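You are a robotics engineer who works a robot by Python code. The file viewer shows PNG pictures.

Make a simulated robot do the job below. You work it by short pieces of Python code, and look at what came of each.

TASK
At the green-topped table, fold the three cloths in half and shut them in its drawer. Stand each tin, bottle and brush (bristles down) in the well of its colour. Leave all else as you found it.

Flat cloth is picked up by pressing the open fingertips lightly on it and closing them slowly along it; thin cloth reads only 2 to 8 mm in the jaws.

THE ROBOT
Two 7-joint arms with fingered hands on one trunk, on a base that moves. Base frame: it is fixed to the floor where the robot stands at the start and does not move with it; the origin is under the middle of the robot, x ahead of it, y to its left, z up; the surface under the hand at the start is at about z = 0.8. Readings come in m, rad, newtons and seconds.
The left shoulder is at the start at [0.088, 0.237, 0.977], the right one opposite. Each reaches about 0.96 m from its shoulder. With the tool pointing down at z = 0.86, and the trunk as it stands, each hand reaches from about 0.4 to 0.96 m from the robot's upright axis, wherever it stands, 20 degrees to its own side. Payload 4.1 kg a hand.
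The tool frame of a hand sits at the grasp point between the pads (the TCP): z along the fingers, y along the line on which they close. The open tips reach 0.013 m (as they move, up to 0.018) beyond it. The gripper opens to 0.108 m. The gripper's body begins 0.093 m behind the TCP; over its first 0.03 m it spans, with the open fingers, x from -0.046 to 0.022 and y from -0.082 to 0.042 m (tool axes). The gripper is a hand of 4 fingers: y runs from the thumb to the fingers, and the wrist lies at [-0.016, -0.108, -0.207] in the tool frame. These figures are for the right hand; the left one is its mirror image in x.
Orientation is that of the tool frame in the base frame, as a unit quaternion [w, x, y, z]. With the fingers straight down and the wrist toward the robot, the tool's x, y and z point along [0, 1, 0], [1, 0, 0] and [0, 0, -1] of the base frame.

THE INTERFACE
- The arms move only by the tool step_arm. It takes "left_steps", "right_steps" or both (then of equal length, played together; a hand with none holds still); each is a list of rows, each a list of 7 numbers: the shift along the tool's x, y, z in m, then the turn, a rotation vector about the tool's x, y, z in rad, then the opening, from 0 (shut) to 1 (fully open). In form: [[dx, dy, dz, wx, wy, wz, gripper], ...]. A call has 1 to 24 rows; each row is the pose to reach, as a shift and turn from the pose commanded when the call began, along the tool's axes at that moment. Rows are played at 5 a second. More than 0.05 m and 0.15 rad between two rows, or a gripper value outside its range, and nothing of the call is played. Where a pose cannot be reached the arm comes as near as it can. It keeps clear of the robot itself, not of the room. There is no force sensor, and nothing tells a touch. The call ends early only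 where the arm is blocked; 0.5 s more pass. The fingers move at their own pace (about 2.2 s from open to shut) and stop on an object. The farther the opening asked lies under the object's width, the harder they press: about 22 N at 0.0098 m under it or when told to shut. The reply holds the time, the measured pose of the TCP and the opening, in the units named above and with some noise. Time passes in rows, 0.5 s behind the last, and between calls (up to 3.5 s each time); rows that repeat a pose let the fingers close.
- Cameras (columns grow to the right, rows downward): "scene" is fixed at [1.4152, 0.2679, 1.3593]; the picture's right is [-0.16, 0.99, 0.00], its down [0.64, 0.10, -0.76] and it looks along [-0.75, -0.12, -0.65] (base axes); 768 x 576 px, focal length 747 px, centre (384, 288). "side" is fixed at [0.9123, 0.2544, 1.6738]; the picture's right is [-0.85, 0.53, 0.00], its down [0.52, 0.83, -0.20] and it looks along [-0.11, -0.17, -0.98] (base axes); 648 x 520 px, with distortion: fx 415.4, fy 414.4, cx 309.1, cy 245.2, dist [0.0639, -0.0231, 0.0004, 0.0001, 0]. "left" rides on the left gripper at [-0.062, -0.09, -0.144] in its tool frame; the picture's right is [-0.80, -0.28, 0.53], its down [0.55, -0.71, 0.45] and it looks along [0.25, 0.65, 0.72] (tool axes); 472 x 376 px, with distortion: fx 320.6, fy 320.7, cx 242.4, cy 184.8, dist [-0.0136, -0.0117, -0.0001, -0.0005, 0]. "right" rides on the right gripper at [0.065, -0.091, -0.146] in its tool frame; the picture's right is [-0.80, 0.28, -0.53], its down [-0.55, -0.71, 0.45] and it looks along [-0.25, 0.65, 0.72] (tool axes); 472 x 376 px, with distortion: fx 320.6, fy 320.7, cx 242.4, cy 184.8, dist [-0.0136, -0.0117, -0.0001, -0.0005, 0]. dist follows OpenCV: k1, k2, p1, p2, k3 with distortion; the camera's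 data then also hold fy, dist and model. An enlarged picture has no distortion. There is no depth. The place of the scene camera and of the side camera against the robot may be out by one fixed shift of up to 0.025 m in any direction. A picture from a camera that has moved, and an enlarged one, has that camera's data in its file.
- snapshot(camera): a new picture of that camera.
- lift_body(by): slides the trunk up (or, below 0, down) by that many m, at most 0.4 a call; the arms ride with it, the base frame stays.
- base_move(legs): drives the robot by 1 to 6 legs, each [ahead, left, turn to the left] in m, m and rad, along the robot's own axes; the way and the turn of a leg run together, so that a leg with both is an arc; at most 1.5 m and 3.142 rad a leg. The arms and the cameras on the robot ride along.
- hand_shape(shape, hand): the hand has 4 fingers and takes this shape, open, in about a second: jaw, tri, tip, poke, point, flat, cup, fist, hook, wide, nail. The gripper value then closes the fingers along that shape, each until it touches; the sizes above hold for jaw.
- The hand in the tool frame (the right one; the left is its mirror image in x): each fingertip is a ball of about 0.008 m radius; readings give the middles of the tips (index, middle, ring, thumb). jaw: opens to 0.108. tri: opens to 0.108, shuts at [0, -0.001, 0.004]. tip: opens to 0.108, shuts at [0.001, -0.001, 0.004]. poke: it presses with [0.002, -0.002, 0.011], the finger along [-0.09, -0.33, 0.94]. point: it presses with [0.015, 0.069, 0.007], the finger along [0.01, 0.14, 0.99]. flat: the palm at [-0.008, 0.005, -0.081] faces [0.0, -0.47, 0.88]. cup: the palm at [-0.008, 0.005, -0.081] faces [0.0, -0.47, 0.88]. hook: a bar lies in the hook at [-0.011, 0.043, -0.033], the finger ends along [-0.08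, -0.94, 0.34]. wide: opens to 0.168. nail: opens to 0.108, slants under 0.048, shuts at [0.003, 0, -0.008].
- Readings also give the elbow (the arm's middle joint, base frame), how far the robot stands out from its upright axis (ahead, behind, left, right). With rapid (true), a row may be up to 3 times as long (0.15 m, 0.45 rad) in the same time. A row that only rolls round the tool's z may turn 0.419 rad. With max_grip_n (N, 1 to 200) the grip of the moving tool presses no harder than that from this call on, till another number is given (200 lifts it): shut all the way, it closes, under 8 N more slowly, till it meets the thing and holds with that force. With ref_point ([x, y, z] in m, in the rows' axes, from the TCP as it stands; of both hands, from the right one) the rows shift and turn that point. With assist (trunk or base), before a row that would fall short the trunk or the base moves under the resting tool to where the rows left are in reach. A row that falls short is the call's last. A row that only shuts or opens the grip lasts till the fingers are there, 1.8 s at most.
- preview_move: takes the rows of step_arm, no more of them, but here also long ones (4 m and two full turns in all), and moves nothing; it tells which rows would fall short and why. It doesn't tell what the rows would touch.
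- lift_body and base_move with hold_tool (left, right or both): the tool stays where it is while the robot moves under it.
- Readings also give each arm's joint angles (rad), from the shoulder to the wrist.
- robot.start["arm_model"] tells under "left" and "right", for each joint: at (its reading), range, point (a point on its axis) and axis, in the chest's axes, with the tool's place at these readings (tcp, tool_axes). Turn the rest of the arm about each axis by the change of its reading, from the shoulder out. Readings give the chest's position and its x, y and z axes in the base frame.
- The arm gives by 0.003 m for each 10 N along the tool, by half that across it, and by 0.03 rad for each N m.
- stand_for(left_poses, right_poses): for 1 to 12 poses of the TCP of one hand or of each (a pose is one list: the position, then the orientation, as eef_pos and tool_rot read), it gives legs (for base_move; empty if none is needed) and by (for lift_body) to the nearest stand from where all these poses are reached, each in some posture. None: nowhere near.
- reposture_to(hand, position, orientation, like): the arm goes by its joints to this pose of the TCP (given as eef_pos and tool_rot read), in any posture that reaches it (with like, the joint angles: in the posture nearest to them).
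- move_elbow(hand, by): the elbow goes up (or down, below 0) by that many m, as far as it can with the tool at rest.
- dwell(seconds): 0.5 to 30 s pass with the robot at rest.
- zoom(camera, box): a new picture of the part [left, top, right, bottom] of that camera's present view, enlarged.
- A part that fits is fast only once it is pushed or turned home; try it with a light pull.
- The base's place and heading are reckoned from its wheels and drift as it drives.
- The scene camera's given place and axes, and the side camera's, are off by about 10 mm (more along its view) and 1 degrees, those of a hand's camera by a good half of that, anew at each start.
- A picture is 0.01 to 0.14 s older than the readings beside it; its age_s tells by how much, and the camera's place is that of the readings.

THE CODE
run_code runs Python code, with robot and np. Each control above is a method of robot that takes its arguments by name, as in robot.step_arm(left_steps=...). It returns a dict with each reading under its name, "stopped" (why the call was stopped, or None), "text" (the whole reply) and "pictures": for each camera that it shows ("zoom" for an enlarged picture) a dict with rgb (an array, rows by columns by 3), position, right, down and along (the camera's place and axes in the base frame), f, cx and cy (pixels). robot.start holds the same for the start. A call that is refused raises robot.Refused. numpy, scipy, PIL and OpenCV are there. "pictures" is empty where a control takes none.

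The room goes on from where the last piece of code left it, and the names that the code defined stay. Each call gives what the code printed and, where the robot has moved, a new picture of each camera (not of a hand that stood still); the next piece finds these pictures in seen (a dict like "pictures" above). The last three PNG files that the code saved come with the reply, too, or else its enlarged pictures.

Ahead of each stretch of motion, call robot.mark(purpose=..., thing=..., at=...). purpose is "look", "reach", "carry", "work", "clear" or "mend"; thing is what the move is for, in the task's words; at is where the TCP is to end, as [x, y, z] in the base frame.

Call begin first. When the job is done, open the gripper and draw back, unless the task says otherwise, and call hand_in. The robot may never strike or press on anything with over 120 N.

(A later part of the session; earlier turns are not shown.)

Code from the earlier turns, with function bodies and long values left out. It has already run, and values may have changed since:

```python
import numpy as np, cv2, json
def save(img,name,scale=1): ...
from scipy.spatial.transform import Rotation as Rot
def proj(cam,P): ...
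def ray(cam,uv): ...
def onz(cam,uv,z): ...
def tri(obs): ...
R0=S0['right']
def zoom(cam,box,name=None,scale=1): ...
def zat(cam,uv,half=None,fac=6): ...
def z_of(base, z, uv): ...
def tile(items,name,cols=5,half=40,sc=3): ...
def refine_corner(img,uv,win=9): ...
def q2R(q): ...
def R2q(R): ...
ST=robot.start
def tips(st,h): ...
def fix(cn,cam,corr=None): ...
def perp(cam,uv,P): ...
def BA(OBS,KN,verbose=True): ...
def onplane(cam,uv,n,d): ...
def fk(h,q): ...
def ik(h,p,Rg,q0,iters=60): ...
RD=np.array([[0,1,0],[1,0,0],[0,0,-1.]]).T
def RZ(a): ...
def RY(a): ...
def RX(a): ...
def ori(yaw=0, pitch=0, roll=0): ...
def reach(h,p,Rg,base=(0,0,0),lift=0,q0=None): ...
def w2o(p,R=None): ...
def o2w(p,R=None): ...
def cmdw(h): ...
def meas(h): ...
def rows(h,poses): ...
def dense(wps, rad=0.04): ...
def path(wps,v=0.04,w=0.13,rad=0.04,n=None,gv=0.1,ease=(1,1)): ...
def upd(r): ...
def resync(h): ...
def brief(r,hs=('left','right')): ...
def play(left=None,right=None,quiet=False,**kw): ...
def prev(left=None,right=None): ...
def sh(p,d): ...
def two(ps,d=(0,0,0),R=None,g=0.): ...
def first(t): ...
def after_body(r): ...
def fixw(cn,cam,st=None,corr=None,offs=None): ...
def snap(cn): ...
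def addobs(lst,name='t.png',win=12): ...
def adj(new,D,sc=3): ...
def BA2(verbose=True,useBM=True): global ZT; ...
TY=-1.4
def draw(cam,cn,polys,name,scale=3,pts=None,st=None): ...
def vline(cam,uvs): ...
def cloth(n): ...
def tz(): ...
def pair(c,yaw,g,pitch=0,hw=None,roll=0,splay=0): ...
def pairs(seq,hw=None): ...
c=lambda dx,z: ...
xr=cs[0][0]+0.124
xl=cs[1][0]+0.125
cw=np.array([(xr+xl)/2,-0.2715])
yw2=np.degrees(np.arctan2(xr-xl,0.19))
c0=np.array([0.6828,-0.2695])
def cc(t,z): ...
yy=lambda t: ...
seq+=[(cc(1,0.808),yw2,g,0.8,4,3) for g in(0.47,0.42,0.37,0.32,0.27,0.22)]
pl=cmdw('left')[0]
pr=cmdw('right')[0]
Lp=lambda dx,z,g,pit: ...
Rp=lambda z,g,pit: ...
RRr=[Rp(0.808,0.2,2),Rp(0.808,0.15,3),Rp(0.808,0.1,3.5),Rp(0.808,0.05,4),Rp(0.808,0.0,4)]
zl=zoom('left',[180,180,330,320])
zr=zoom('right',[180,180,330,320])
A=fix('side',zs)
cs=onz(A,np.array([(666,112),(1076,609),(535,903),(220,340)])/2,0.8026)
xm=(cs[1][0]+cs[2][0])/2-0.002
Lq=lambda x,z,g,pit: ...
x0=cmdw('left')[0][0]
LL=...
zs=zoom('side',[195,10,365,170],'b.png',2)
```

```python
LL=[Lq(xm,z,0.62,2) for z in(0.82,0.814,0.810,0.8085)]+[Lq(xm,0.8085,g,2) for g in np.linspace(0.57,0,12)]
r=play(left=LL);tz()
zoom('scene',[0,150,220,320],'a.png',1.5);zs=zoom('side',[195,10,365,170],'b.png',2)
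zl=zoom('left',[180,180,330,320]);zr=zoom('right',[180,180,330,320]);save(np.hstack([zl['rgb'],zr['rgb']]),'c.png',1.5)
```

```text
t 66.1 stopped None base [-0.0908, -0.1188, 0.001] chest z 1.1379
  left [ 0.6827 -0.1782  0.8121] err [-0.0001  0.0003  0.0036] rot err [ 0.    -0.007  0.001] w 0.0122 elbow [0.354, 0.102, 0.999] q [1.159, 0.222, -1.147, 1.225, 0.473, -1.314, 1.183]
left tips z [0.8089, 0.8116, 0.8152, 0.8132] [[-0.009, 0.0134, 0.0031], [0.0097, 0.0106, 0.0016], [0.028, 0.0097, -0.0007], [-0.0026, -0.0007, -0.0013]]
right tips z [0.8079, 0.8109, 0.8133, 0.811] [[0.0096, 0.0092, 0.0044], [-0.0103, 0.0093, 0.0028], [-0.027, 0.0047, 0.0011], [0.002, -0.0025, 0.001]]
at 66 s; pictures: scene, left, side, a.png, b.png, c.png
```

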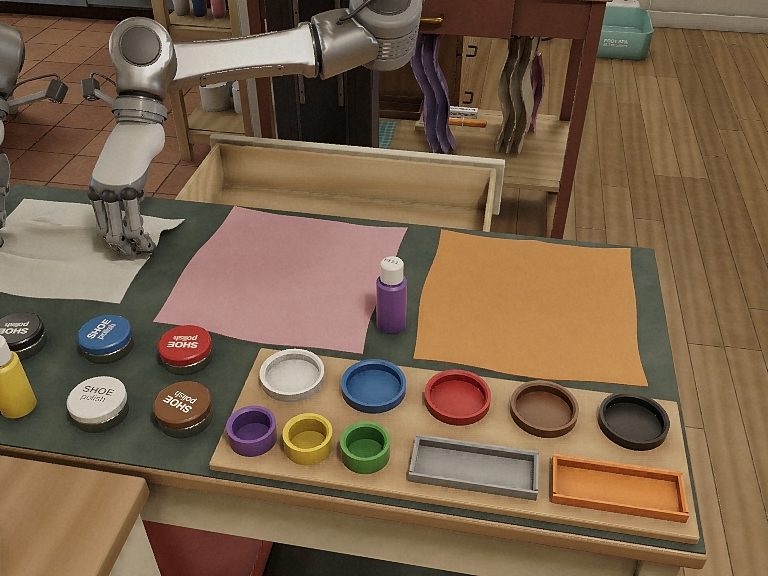

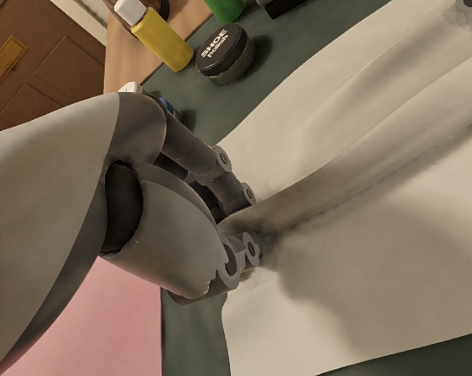

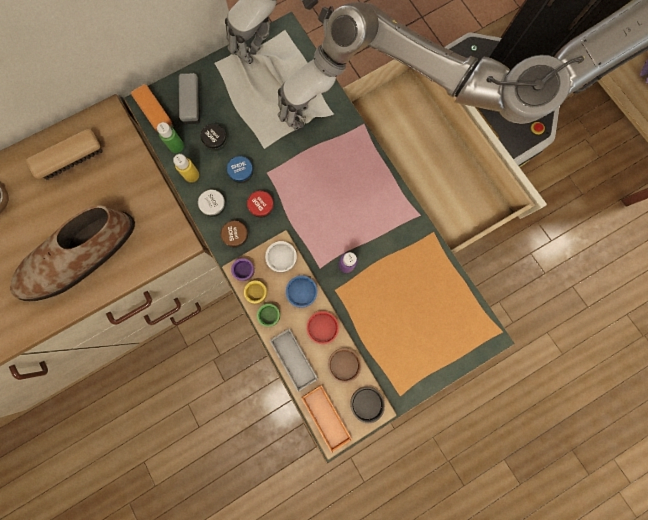

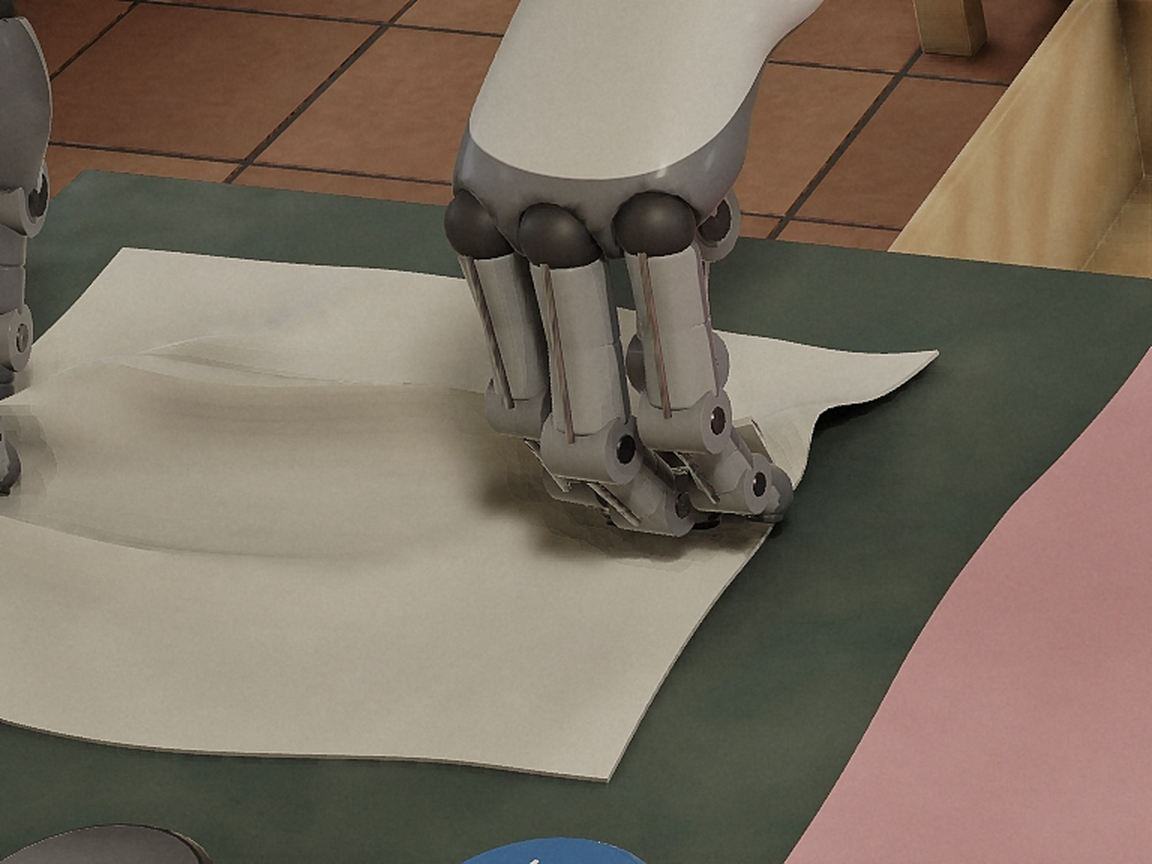

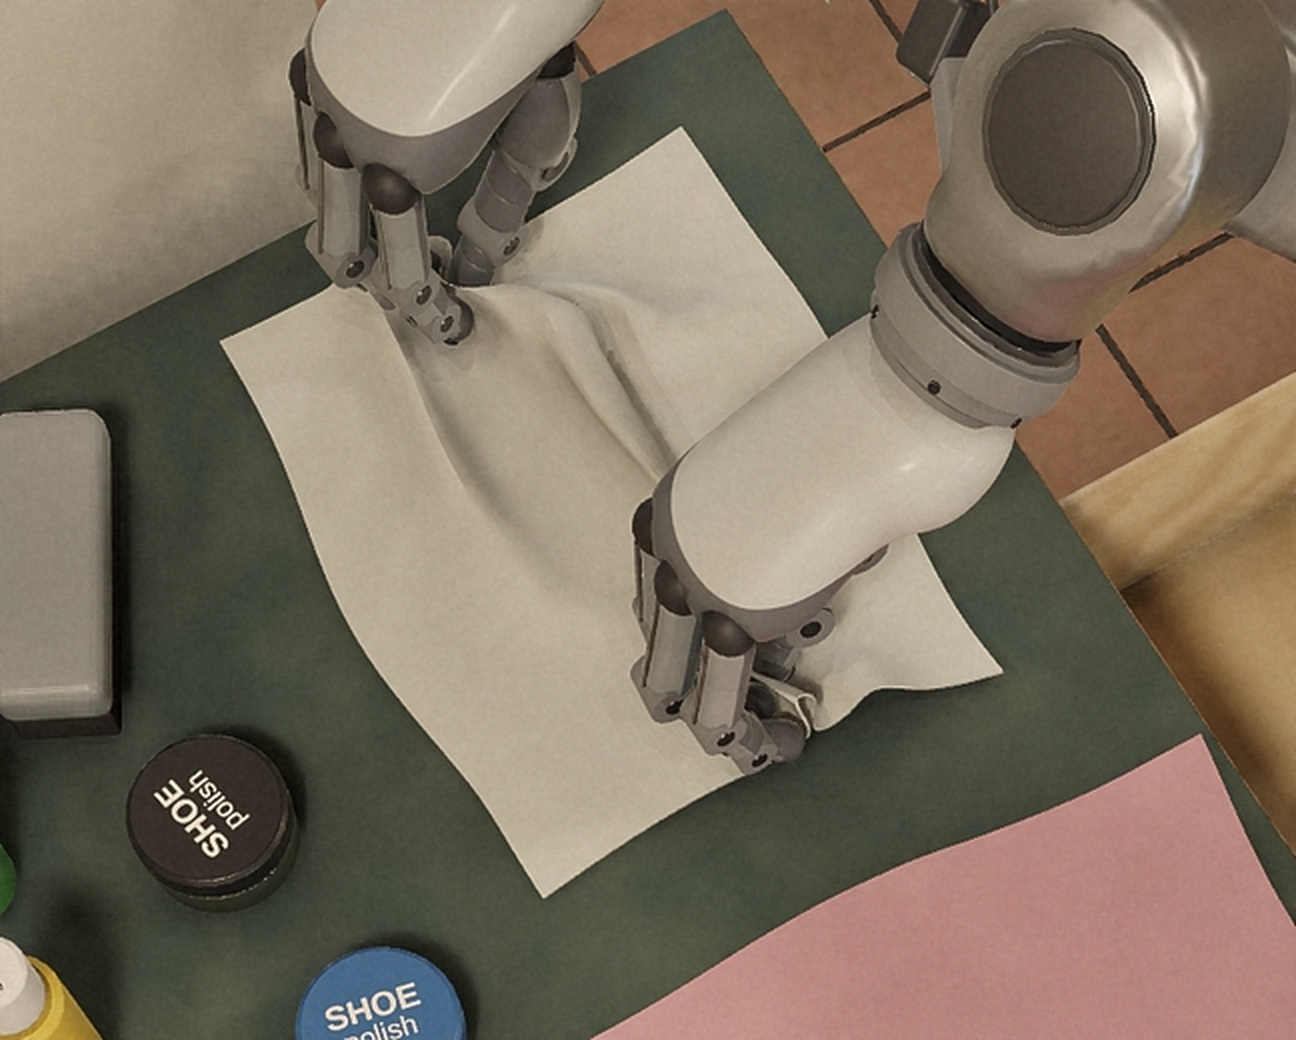

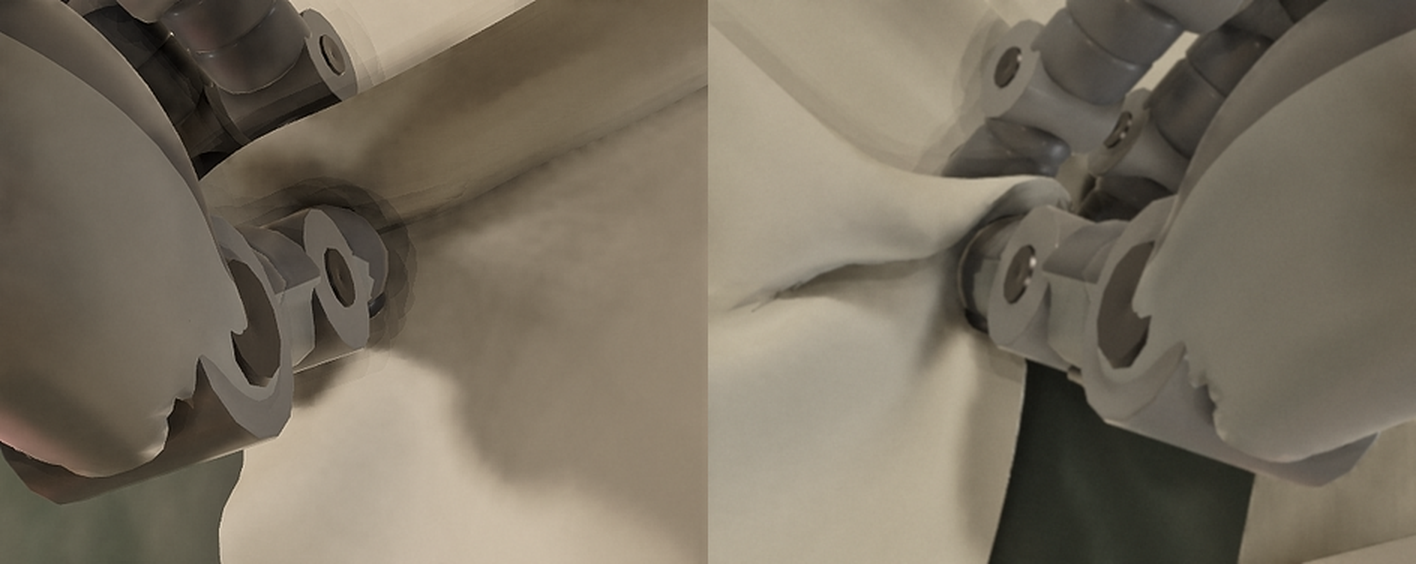

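```python
robot.mark(purpose='work',thing='white cloth',at=[0.66,-0.27,0.93])
l0=cmdw('left');r0=cmdw('right')
hl,hr=pair((0.665,-0.268,0.93),TY,0.0,3,0.0945,2,2)
LL=path([l0,(l0[0]+(0.002,0,0.04),l0[1],0),hl],v=[0.012,0.022],n=11);RRr=path([r0,(r0[0]+(-0.002,0,0.04),r0[1],0),hr],v=[0.012,0.022],n=11)
r=play(left=LL,right=RRr);tz()
zc=zoom('scene',[0,60,260,260],'a.png',1.5);zs=zoom('side',[195,0,365,150],'b.png',2)
```

```text
t 68.9 stopped None base [-0.0908, -0.1188, 0.001] chest z 1.138
  left [ 0.6667 -0.1738  0.9319] err [-0.0006 -0.0003  0.0019] rot err [0.005 0.004 0.001] w 0.0099 elbow [0.373, 0.127, 1.052] q [1.265, 0.321, -1.035, 1.452, 0.592, -1.515, 1.173]
  right [ 0.6611 -0.3627  0.9315] err [-0.0016 -0.0002  0.0015] rot err [-0.001  0.    -0.002] w 0.0032 elbow [0.3, -0.591, 1.212] q [1.499, 1.07, -1.466, 1.461, -1.948, 0.934, -2.269]
left tips z [0.9293, 0.9305, 0.9338, 0.9331] [[-0.0086, 0.0126, 0.0029], [0.0098, 0.0099, 0.0023], [0.0285, 0.0096, -0.0003], [-0.0026, -0.0007, -0.0013]]
right tips z [0.9272, 0.9296, 0.9316, 0.9303] [[0.0096, 0.0092, 0.0044], [-0.0111, 0.0075, 0.0027], [-0.027, 0.0047, 0.0011], [0.002, -0.0025, 0.001]]
at 70 s; pictures: scene, right, left, side, a.png, b.png
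```

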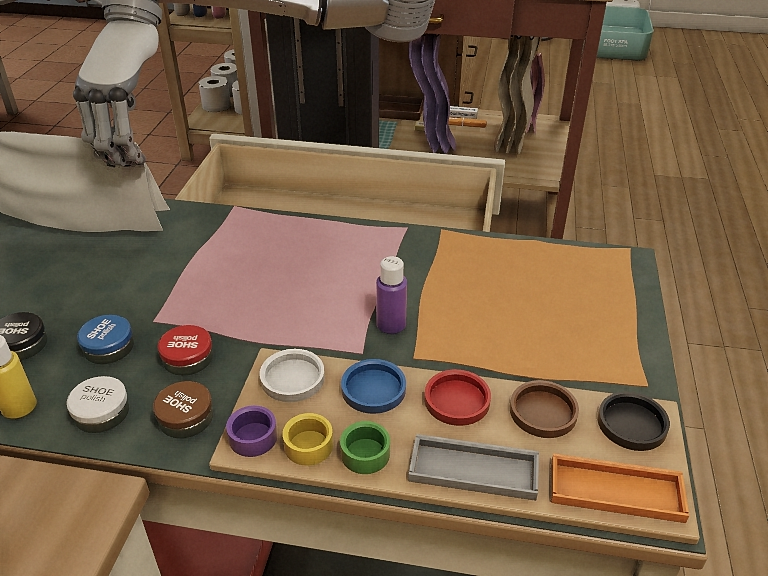

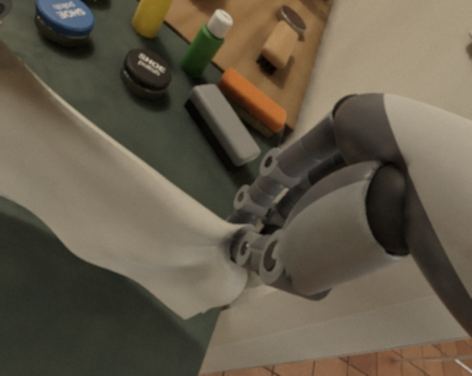

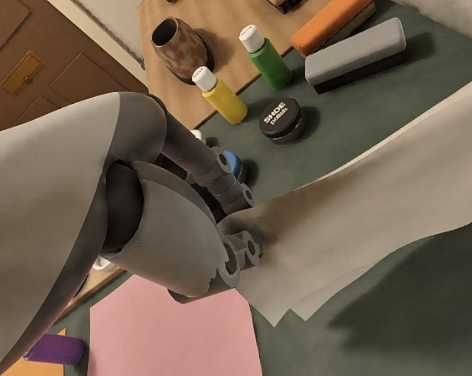

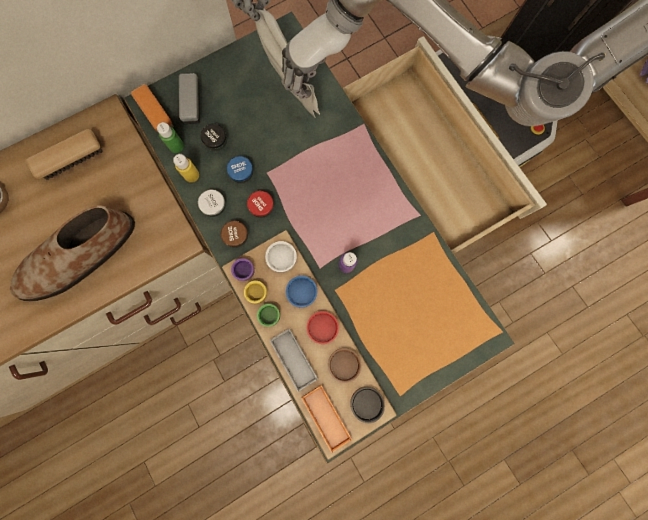

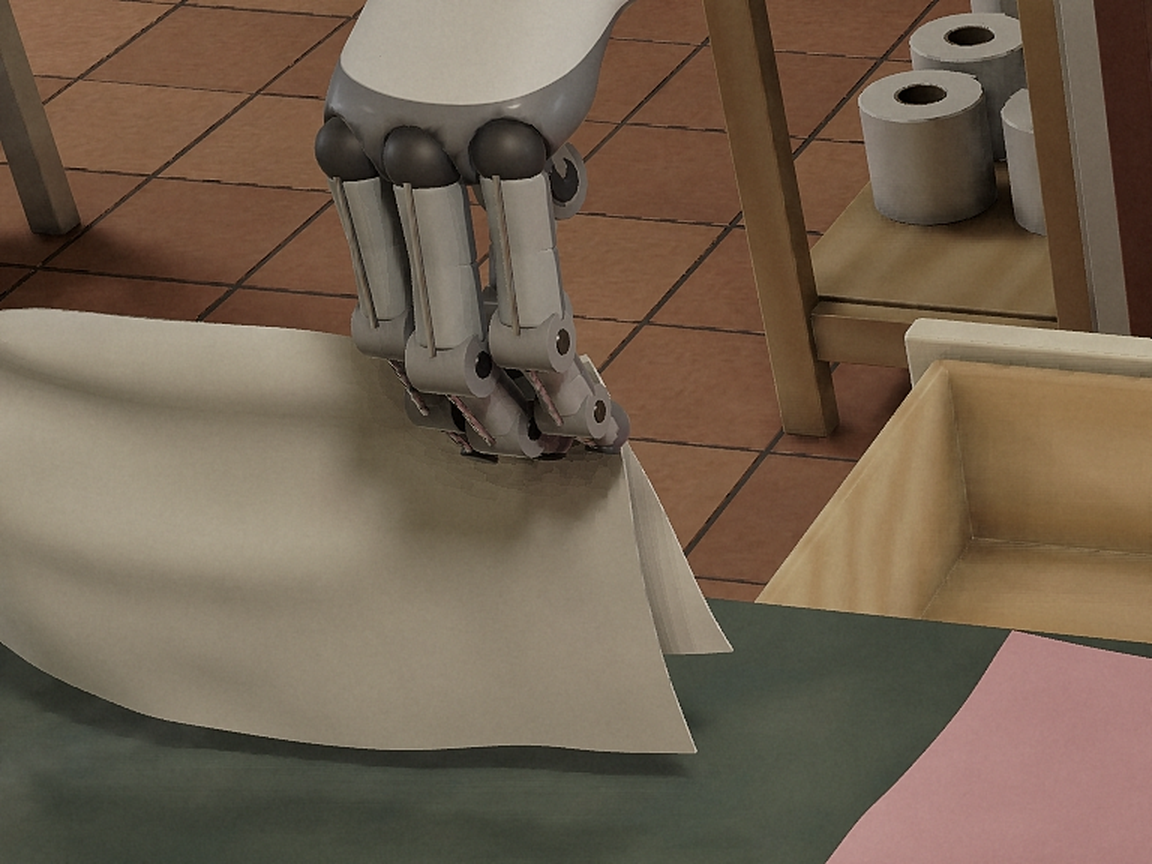

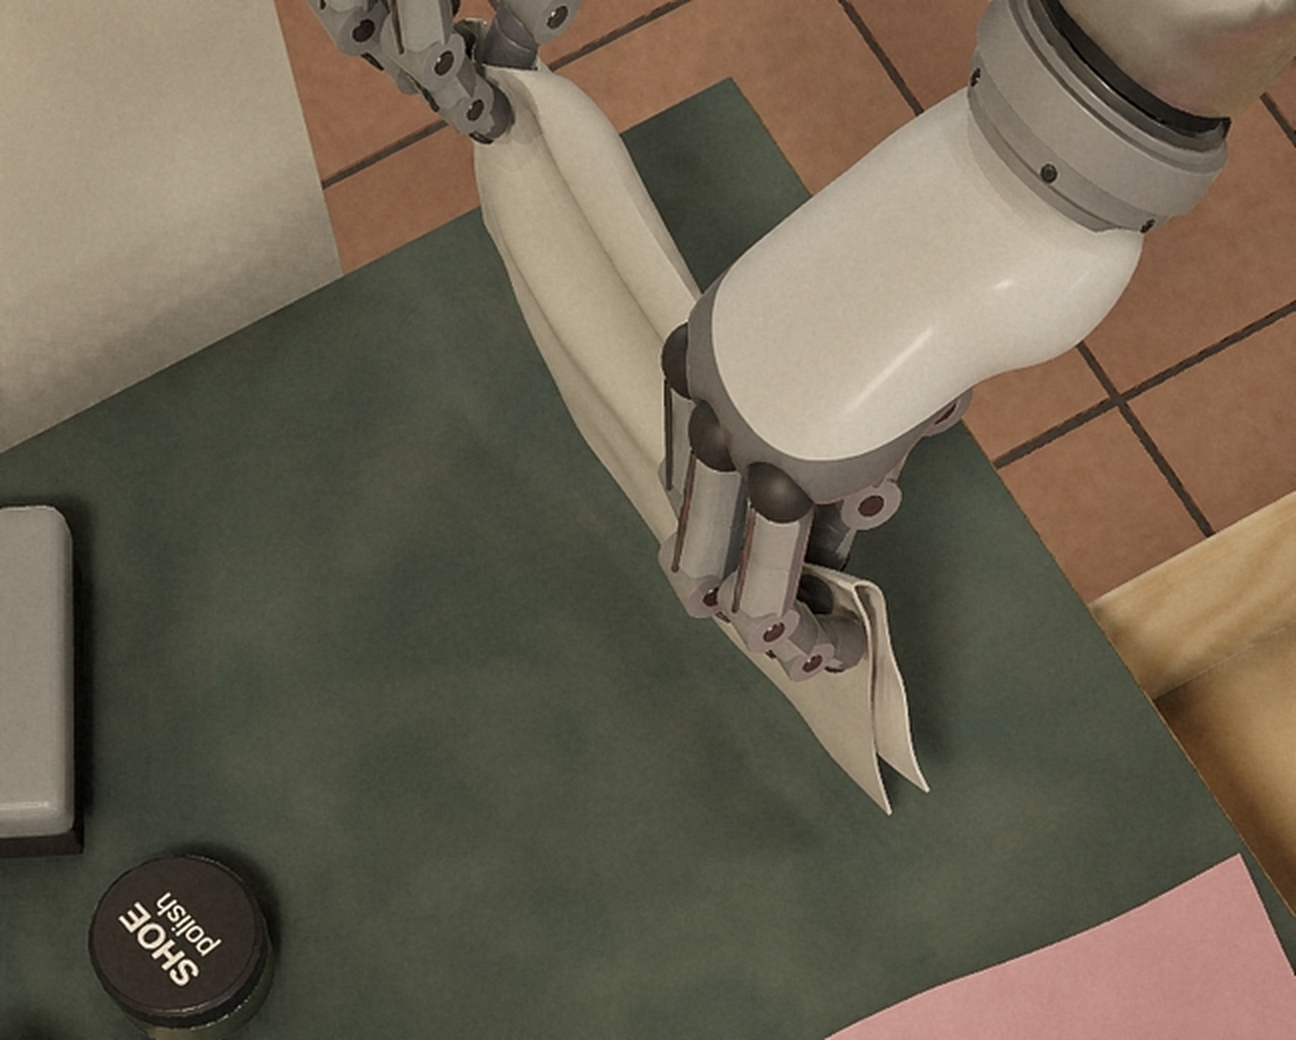

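```python
A=fix('side',zs);B=fix('scene',zc);ll=snap('left');Lc=fixw('left',ll)
print('far-left',tri([(A,np.array((891,814))/2),(B,np.array((696,752))/1.5),(Lc,(306,321))]))
print('near-left',tri([(A,np.array((929,792))/2),(B,np.array((733,651))/1.5),(Lc,(275,327))]))
print('crest-left',tri([(A,np.array((868,583))/2),(B,np.array((588,355))/1.5)]))
zr=zoom('right',[140,220,290,340],'a.png',2.2)
```

```text
far-left (array([ 0.6561, -0.1498,  0.8107]), [0.00028392657318132656, 0.0018165799462579217, 0.001651992711494484])
near-left (array([ 0.6516, -0.1348,  0.8449]), [0.00041478323528503576, 0.00038401463936370143, 0.00014638155538935336])
crest-left (array([ 0.6649, -0.1511,  0.949 ]), [0.0011752462783329114, 0.0011752462783328642])
at 71 s; pictures: a.png
```

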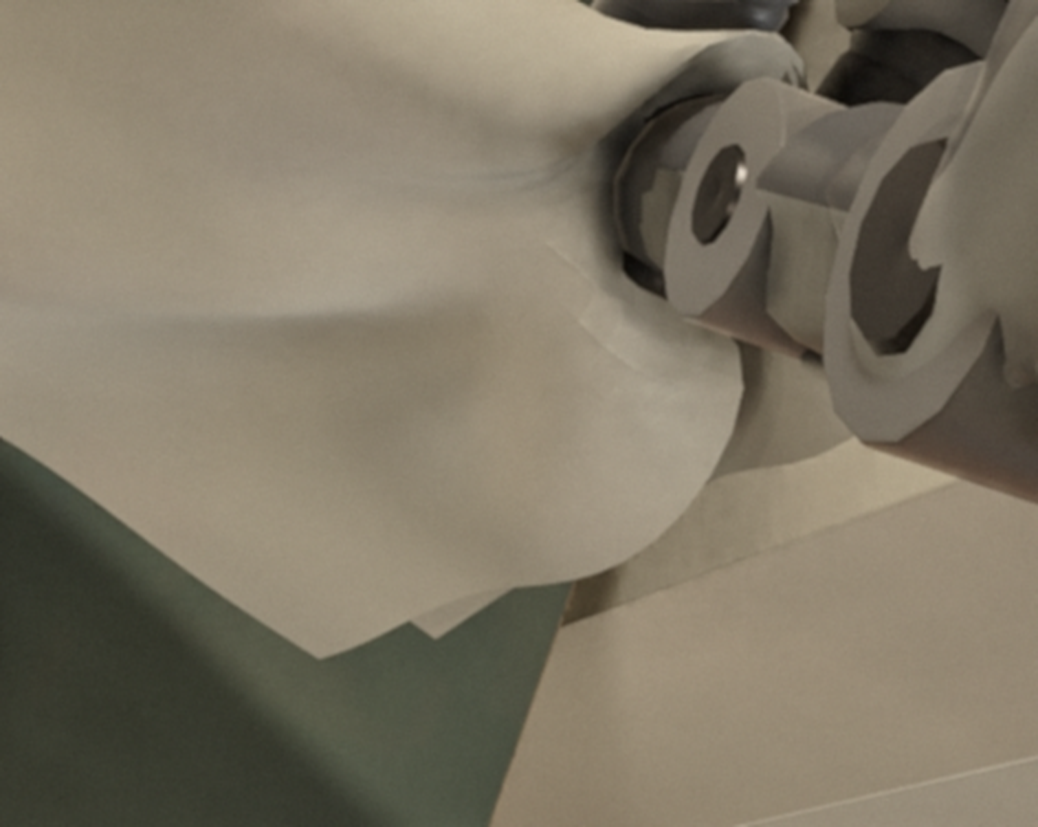

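```python
def cpath(wps,roll=2,splay=2,hw=0.0945,**kw):
    # wps: (centre, yaw, grip, pitch); both hands ride on one smooth centre path
    P=path([(np.array(c,float),ori(y,p),g) for c,y,g,p in wps],**kw);L=[];Rr=[]
    for c,R,g in P:
        e=Rot.from_matrix(R@RD.T).as_euler('ZYX',degrees=True)
        a,b=pair(c,e[0],g,-e[1],hw,roll,splay);L.append(a);Rr.append(b)
    return dict(left=L,right=Rr)
def cnow():
    l,r=cmdw('left'),cmdw('right');return (l[0]+r[0])/2
YC=-0.05
W=[(cnow(),TY,0,3),((0.56,-0.21,0.938),TY,0,2),((0.525,YC-0.01,0.90),TY,0,2),((0.53,YC,0.818),TY,0,2),((0.50,YC,0.776),TY,0,2),((0.465,YC+0.001,0.738),TY,0,3),((0.433,YC+0.002,0.714),TY,0,4)]
D=cpath(W,v=[0.03,0.035,0.022,0.014,0.012,0.012],rad=[0.06,0.04,0.02,0.02,0.02])
print(len(D['left']),first(prev(left=D['left'][-24:],right=D['right'][-24:])))
```

```text
25 every row is in reach
at 71 s; pictures: scene, side
```

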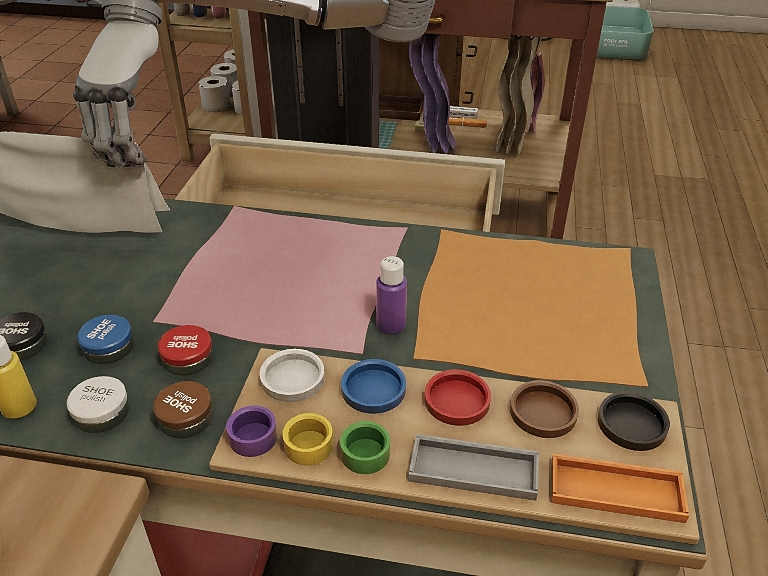

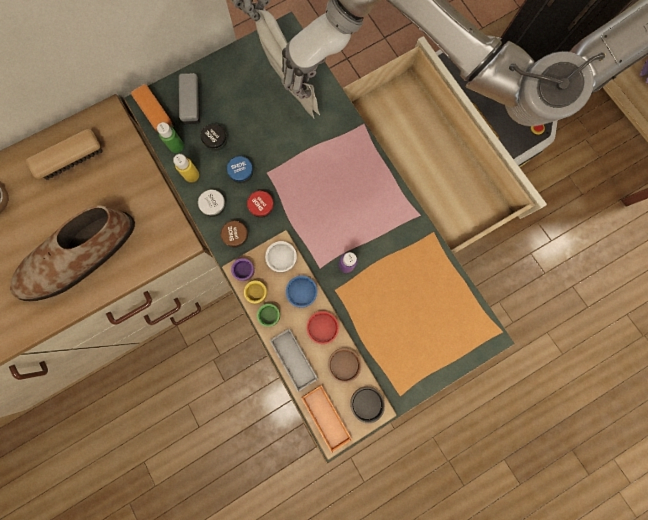

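```python
D=cpath(W,v=[0.03,0.035,0.022,0.014,0.012,0.012],rad=[0.06,0.04,0.02,0.02,0.02],n=24)
robot.mark(purpose='carry',thing='white cloth',at=[0.433,YC,0.714])
r=play(**D);tz()
zs=zoom('side',[335,35,535,260],'b.png',2)
```

```text
t 77.2 stopped None base [-0.0908, -0.1188, 0.001] chest z 1.1375
  left [0.4345 0.0463 0.715 ] err [-0.0008 -0.0001  0.001 ] rot err [-0.002 -0.003  0.001] w 0.0032 elbow [0.155, 0.364, 0.893] q [0.452, 0.805, -1.117, 2.196, 0.031, -1.405, 1.307]
  right [ 0.4292 -0.1426  0.7154] err [-0.0015 -0.0002  0.0014] rot err [ 0.002  0.004 -0.002] w 0.0032 elbow [0.37, -0.439, 1.078] q [1.319, 0.539, -1.662, 1.944, -2.609, 1.431, -1.255]
left tips z [0.7116, 0.7117, 0.7164, 0.714] [[-0.0083, 0.0125, 0.004], [0.01, 0.0094, 0.0043], [0.0274, 0.006, -0.0001], [-0.0029, -0.0006, 0.0009]]
right tips z [0.7122, 0.7136, 0.7155, 0.7142] [[0.01, 0.0109, 0.0036], [-0.0111, 0.0075, 0.0027], [-0.027, 0.0047, 0.0011], [0.002, -0.0025, 0.001]]
at 77 s; pictures: scene, right, left, side, b.png
```

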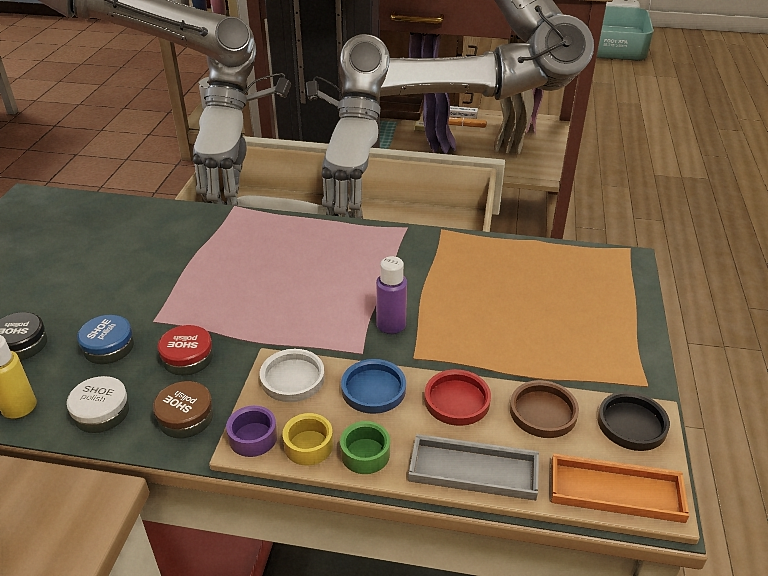

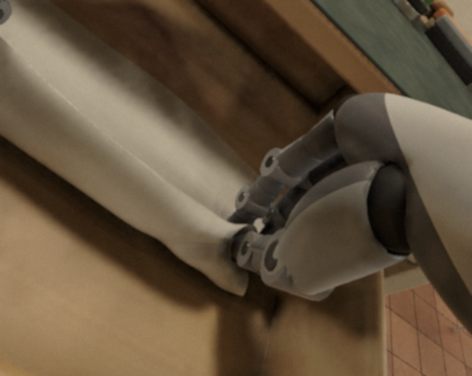

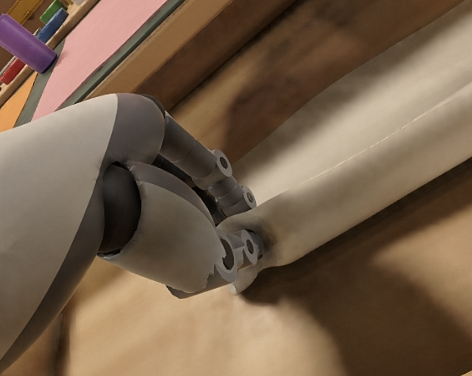

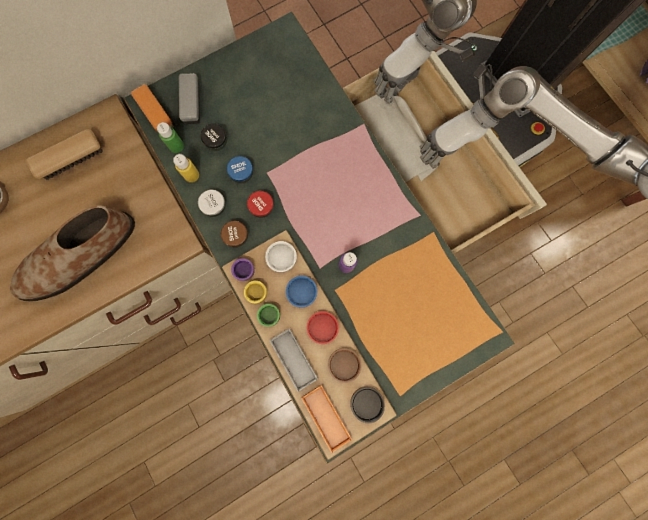

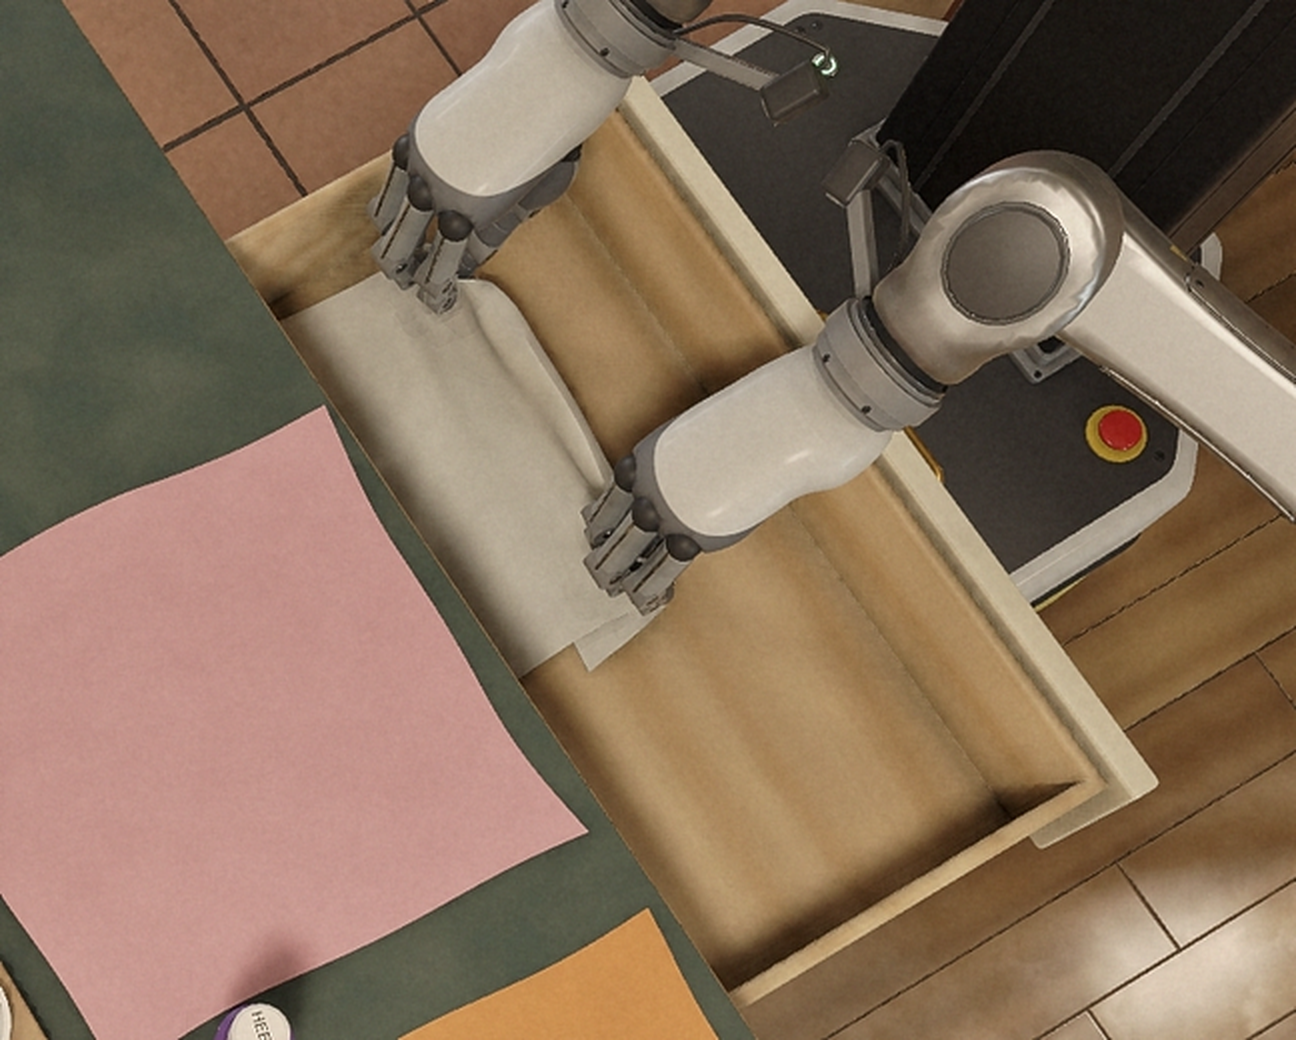

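```python
A=fix('side',zs);ll=snap('left');rr=snap('right');Lc=fixw('left',ll);Rc=fixw('right',rr)
print('bottom-left corner',onz(A,np.array([(590,670)])/2,0.689),'top left edge',onz(A,np.array([(522,678),(620,617)])/2,0.692))
print('top free edge L',onz(Lc,[(245,160),(300,110),(350,75),(420,30),(468,2)],0.691))
print('top free edge R',onz(Rc,[(55,2),(120,50),(180,98),(240,158)],0.691))
print('drawer front top',onz(A,np.array([(1157,785),(640,77)])/2,0.771),'inner',onz(A,np.array([(1082,782)])/2,0.76))
save(ll['rgb'],'a.png',3);save(rr['rgb'],'c.png',3)
```

```text
bottom-left corner [[0.4834 0.0834 0.689 ]] top left edge [[0.5185 0.0682 0.692 ]
 [0.4534 0.0676 0.692 ]]
top free edge L [[ 0.5241  0.0296  0.691 ]
 [ 0.5308 -0.0292  0.691 ]
 [ 0.5267 -0.0736  0.691 ]
 [ 0.5183 -0.1269  0.691 ]
 [ 0.5109 -0.1582  0.691 ]]
top free edge R [[ 0.5319  0.0469  0.691 ]
 [ 0.5337 -0.0049  0.691 ]
 [ 0.532  -0.0599  0.691 ]
 [ 0.5178 -0.1249  0.691 ]]
drawer front top [[ 0.3167  0.2936  0.771 ]
 [ 0.3053 -0.1618  0.771 ]] inner [[0.3402 0.2732 0.76  ]]
at 77 s; pictures: a.png, c.png
```

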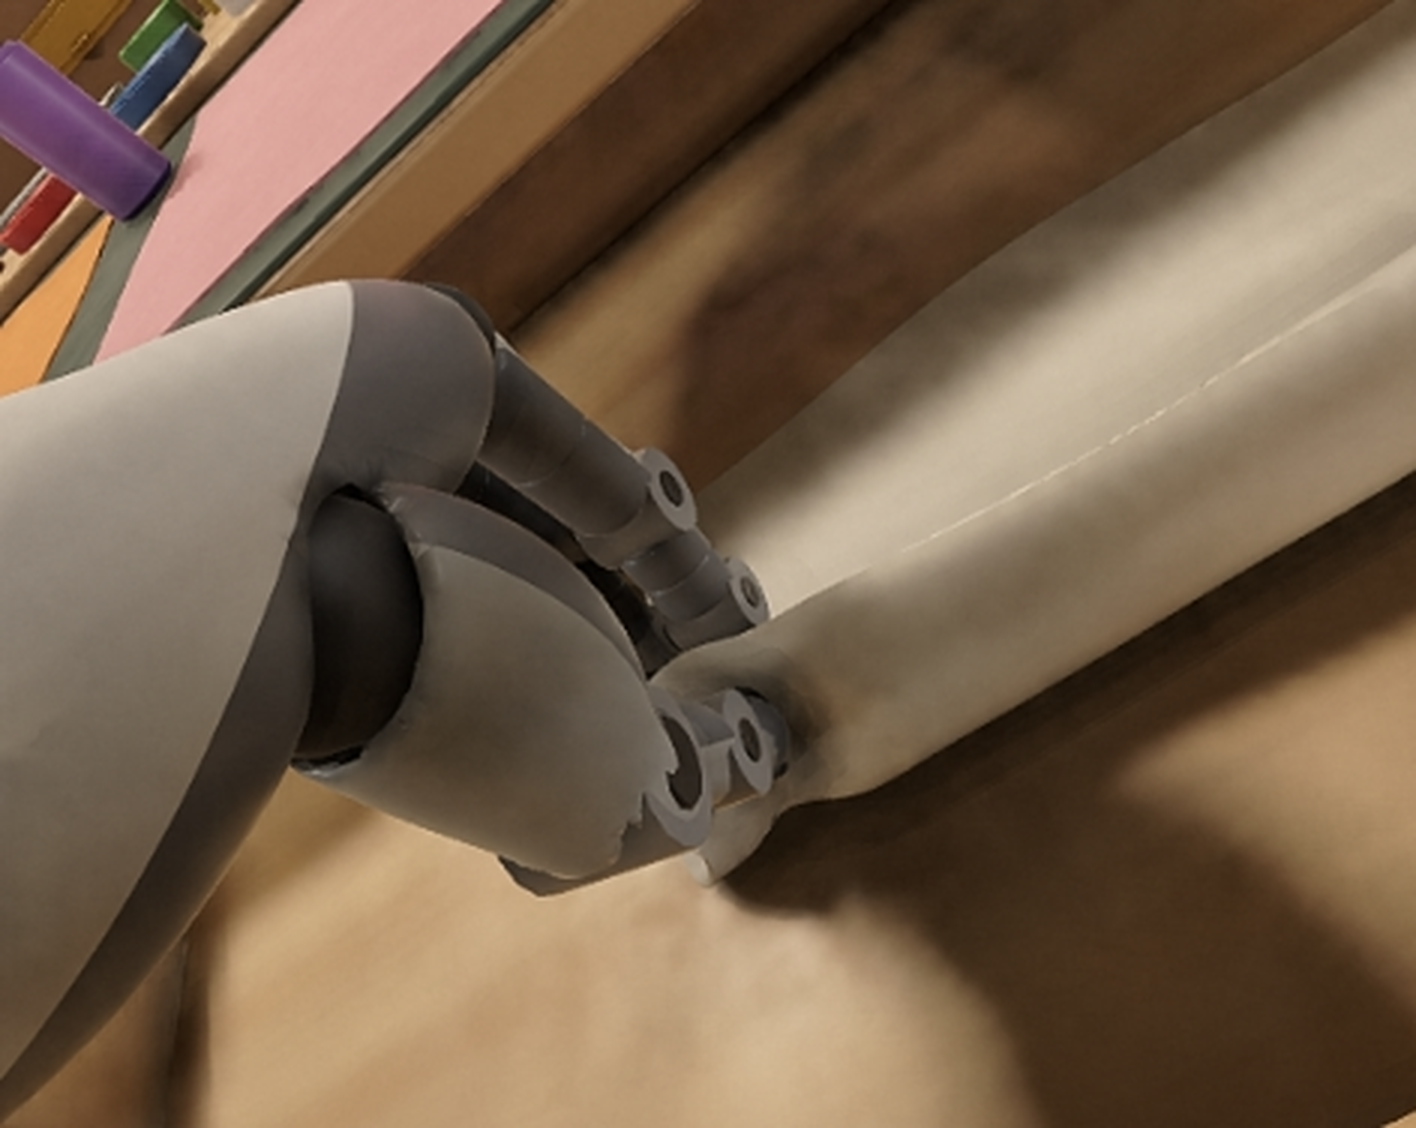

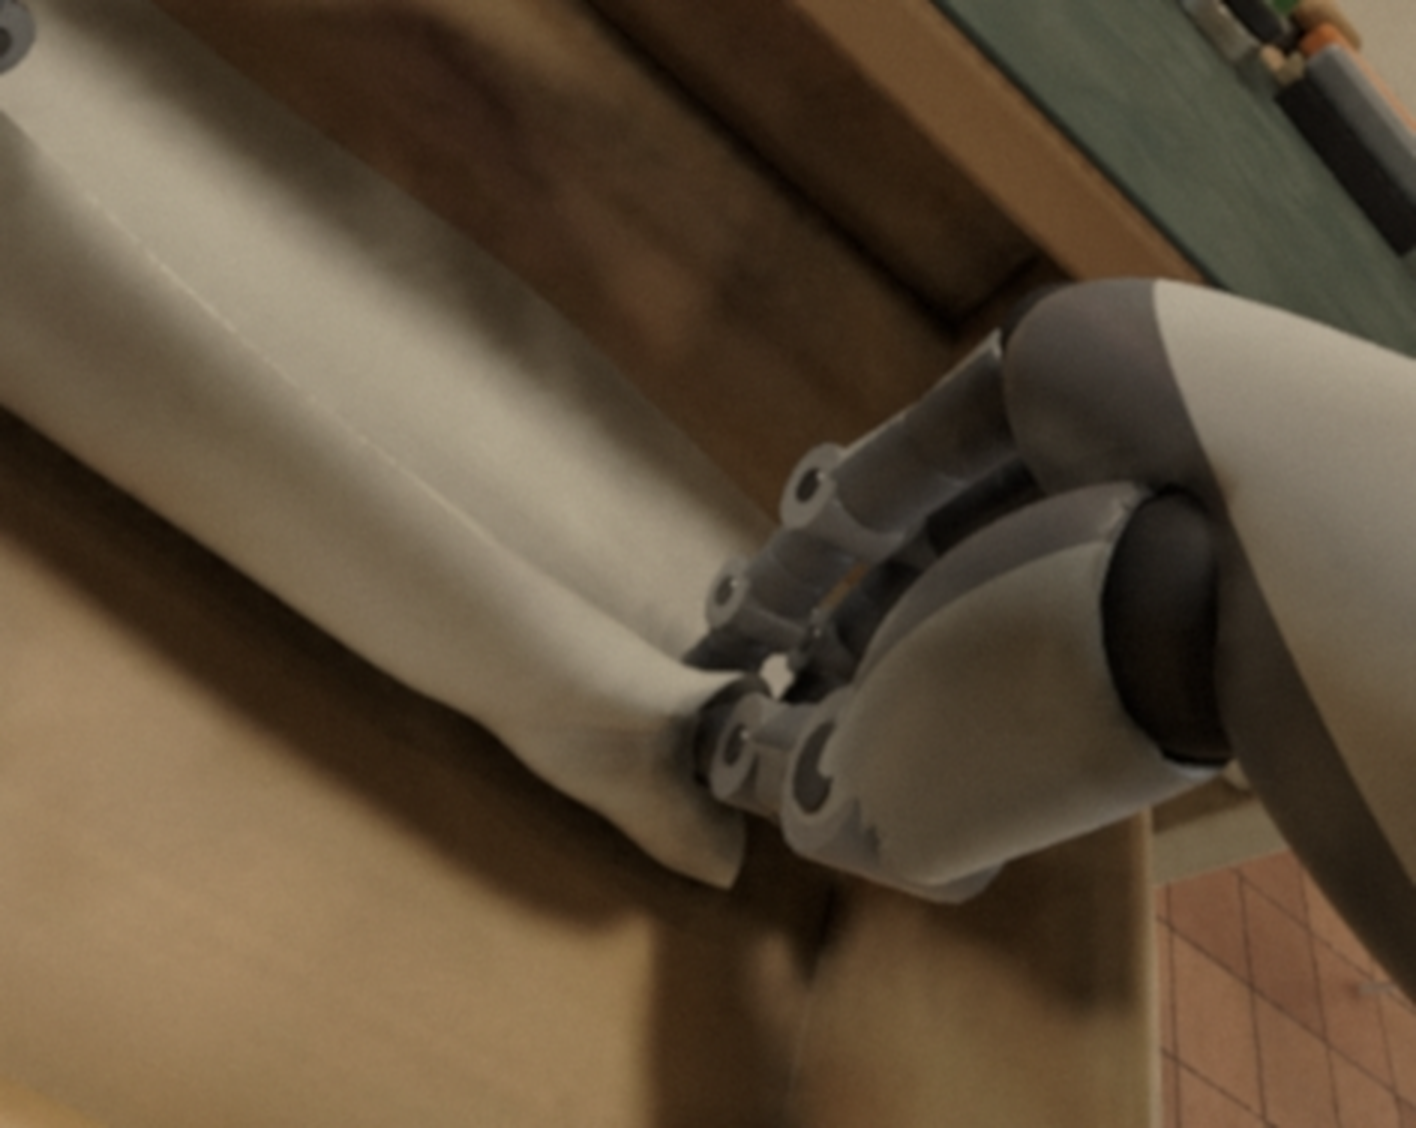

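```python
def intool(h,cam,uv,xt):
    p,R=meas(h);P=onplane(cam,uv,R[:,0],R[:,0]@p+xt);return (P-p)@R
print('right thumb IP, MCP, MCP back edge, index DIP, PIP',intool('right',Rc,np.array([(735,748),(815,765),(800,850)])/3,0.011),intool('right',Rc,np.array([(727,595),(812,485)])/3,0.018))
print('left',intool('left',Lc,np.array([(748,738),(685,760)])/3,-0.011),intool('left',Lc,np.array([(746,592),(672,487)])/3,-0.018))
print('drawer back',onz(Rc,np.array([(955,330),(600,15)])/3,0.686))
c0=fixw('right',R0,0);p=np.array(ST['right_eef_pos']);R=q2R(ST['right_tool_rot'])
print('open',(onplane(c0,np.array([(692,1015),(812,875)])/3,R[:,0],R[:,0]@p+0.004)-p)@R,(onplane(c0,np.array([(785,475),(847,428)])/3,R[:,0],R[:,0]@p+0.018)-p)@R)
```

```text
right thumb IP, MCP, MCP back edge, index DIP, PIP [[ 0.011  -0.0151 -0.0206]
 [ 0.011  -0.0276 -0.0473]
 [ 0.011  -0.0408 -0.0492]] [[ 0.018   0.0202 -0.0097]
 [ 0.018   0.0362 -0.0314]]
left [[-0.011  -0.0135 -0.0196]
 [-0.011  -0.0265 -0.0447]] [[-0.018   0.0184 -0.0131]
 [-0.018   0.035  -0.0314]]
drawer back [[ 0.6903 -0.1973  0.686 ]
 [ 0.6924 -0.0138  0.686 ]]
open [[ 0.004  -0.0556 -0.0209]
 [ 0.004  -0.0392 -0.043 ]] [[ 0.018   0.0506 -0.0179]
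 [ 0.018   0.0471 -0.04  ]]
at 77 s; pictures: none, as the robot has not moved
```

```python
robot.mark(purpose='clear',thing='white cloth',at=[0.397,YC,0.735])
y=YC+0.002
seq=[((0.433,y,0.714),TY,0.08,4,2,2),((0.427,y,0.714),TY,0.18,4,2,2),((0.420,y,0.714),TY,0.28,3,2,2),((0.413,y,0.714),TY,0.37,2,2,2),((0.405,y,0.714),TY,0.42,1,2,2),((0.397,y,0.716),TY,0.42,0,2,2),((0.394,y,0.722),TY,0.42,0,2,2),((0.396,y,0.735),TY,0.42,0,2,2)]
D=pairs(seq,0.0945);print(first(prev(**D)))
r=play(**D);tz()
zs=zoom('side',[335,60,475,200],'b.png',2)
```

```text
every row is in reach
t 79.8 stopped None base [-0.0908, -0.1188, 0.001] chest z 1.1379
  left [0.3972 0.0467 0.7355] err [-0.0011  0.0002  0.0005] rot err [ 0.003 -0.003  0.001] w 0.0448 elbow [0.154, 0.37, 0.899] q [0.452, 0.826, -1.115, 2.325, 0.106, -1.536, 1.309]
  right [ 0.3924 -0.1429  0.736 ] err [-0.0013 -0.0004  0.001 ] rot err [ 0.002 -0.004 -0.001] w 0.0448 elbow [0.372, -0.441, 1.089] q [1.34, 0.552, -1.635, 2.037, -2.524, 1.489, -1.236]
left tips z [0.7316, 0.732, 0.7369, 0.7319] [[-0.0089, 0.0293, 0.0037], [0.0093, 0.0314, 0.004], [0.0275, 0.0309, -0.0002], [0.0035, -0.0308, 0.0036]]
right tips z [0.7318, 0.7324, 0.7364, 0.7328] [[0.0082, 0.031, 0.0041], [-0.0102, 0.0293, 0.0041], [-0.0273, 0.0312, 0.0006], [-0.0026, -0.0306, 0.0032]]
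at 80 s; pictures: scene, right, left, side, b.png
```

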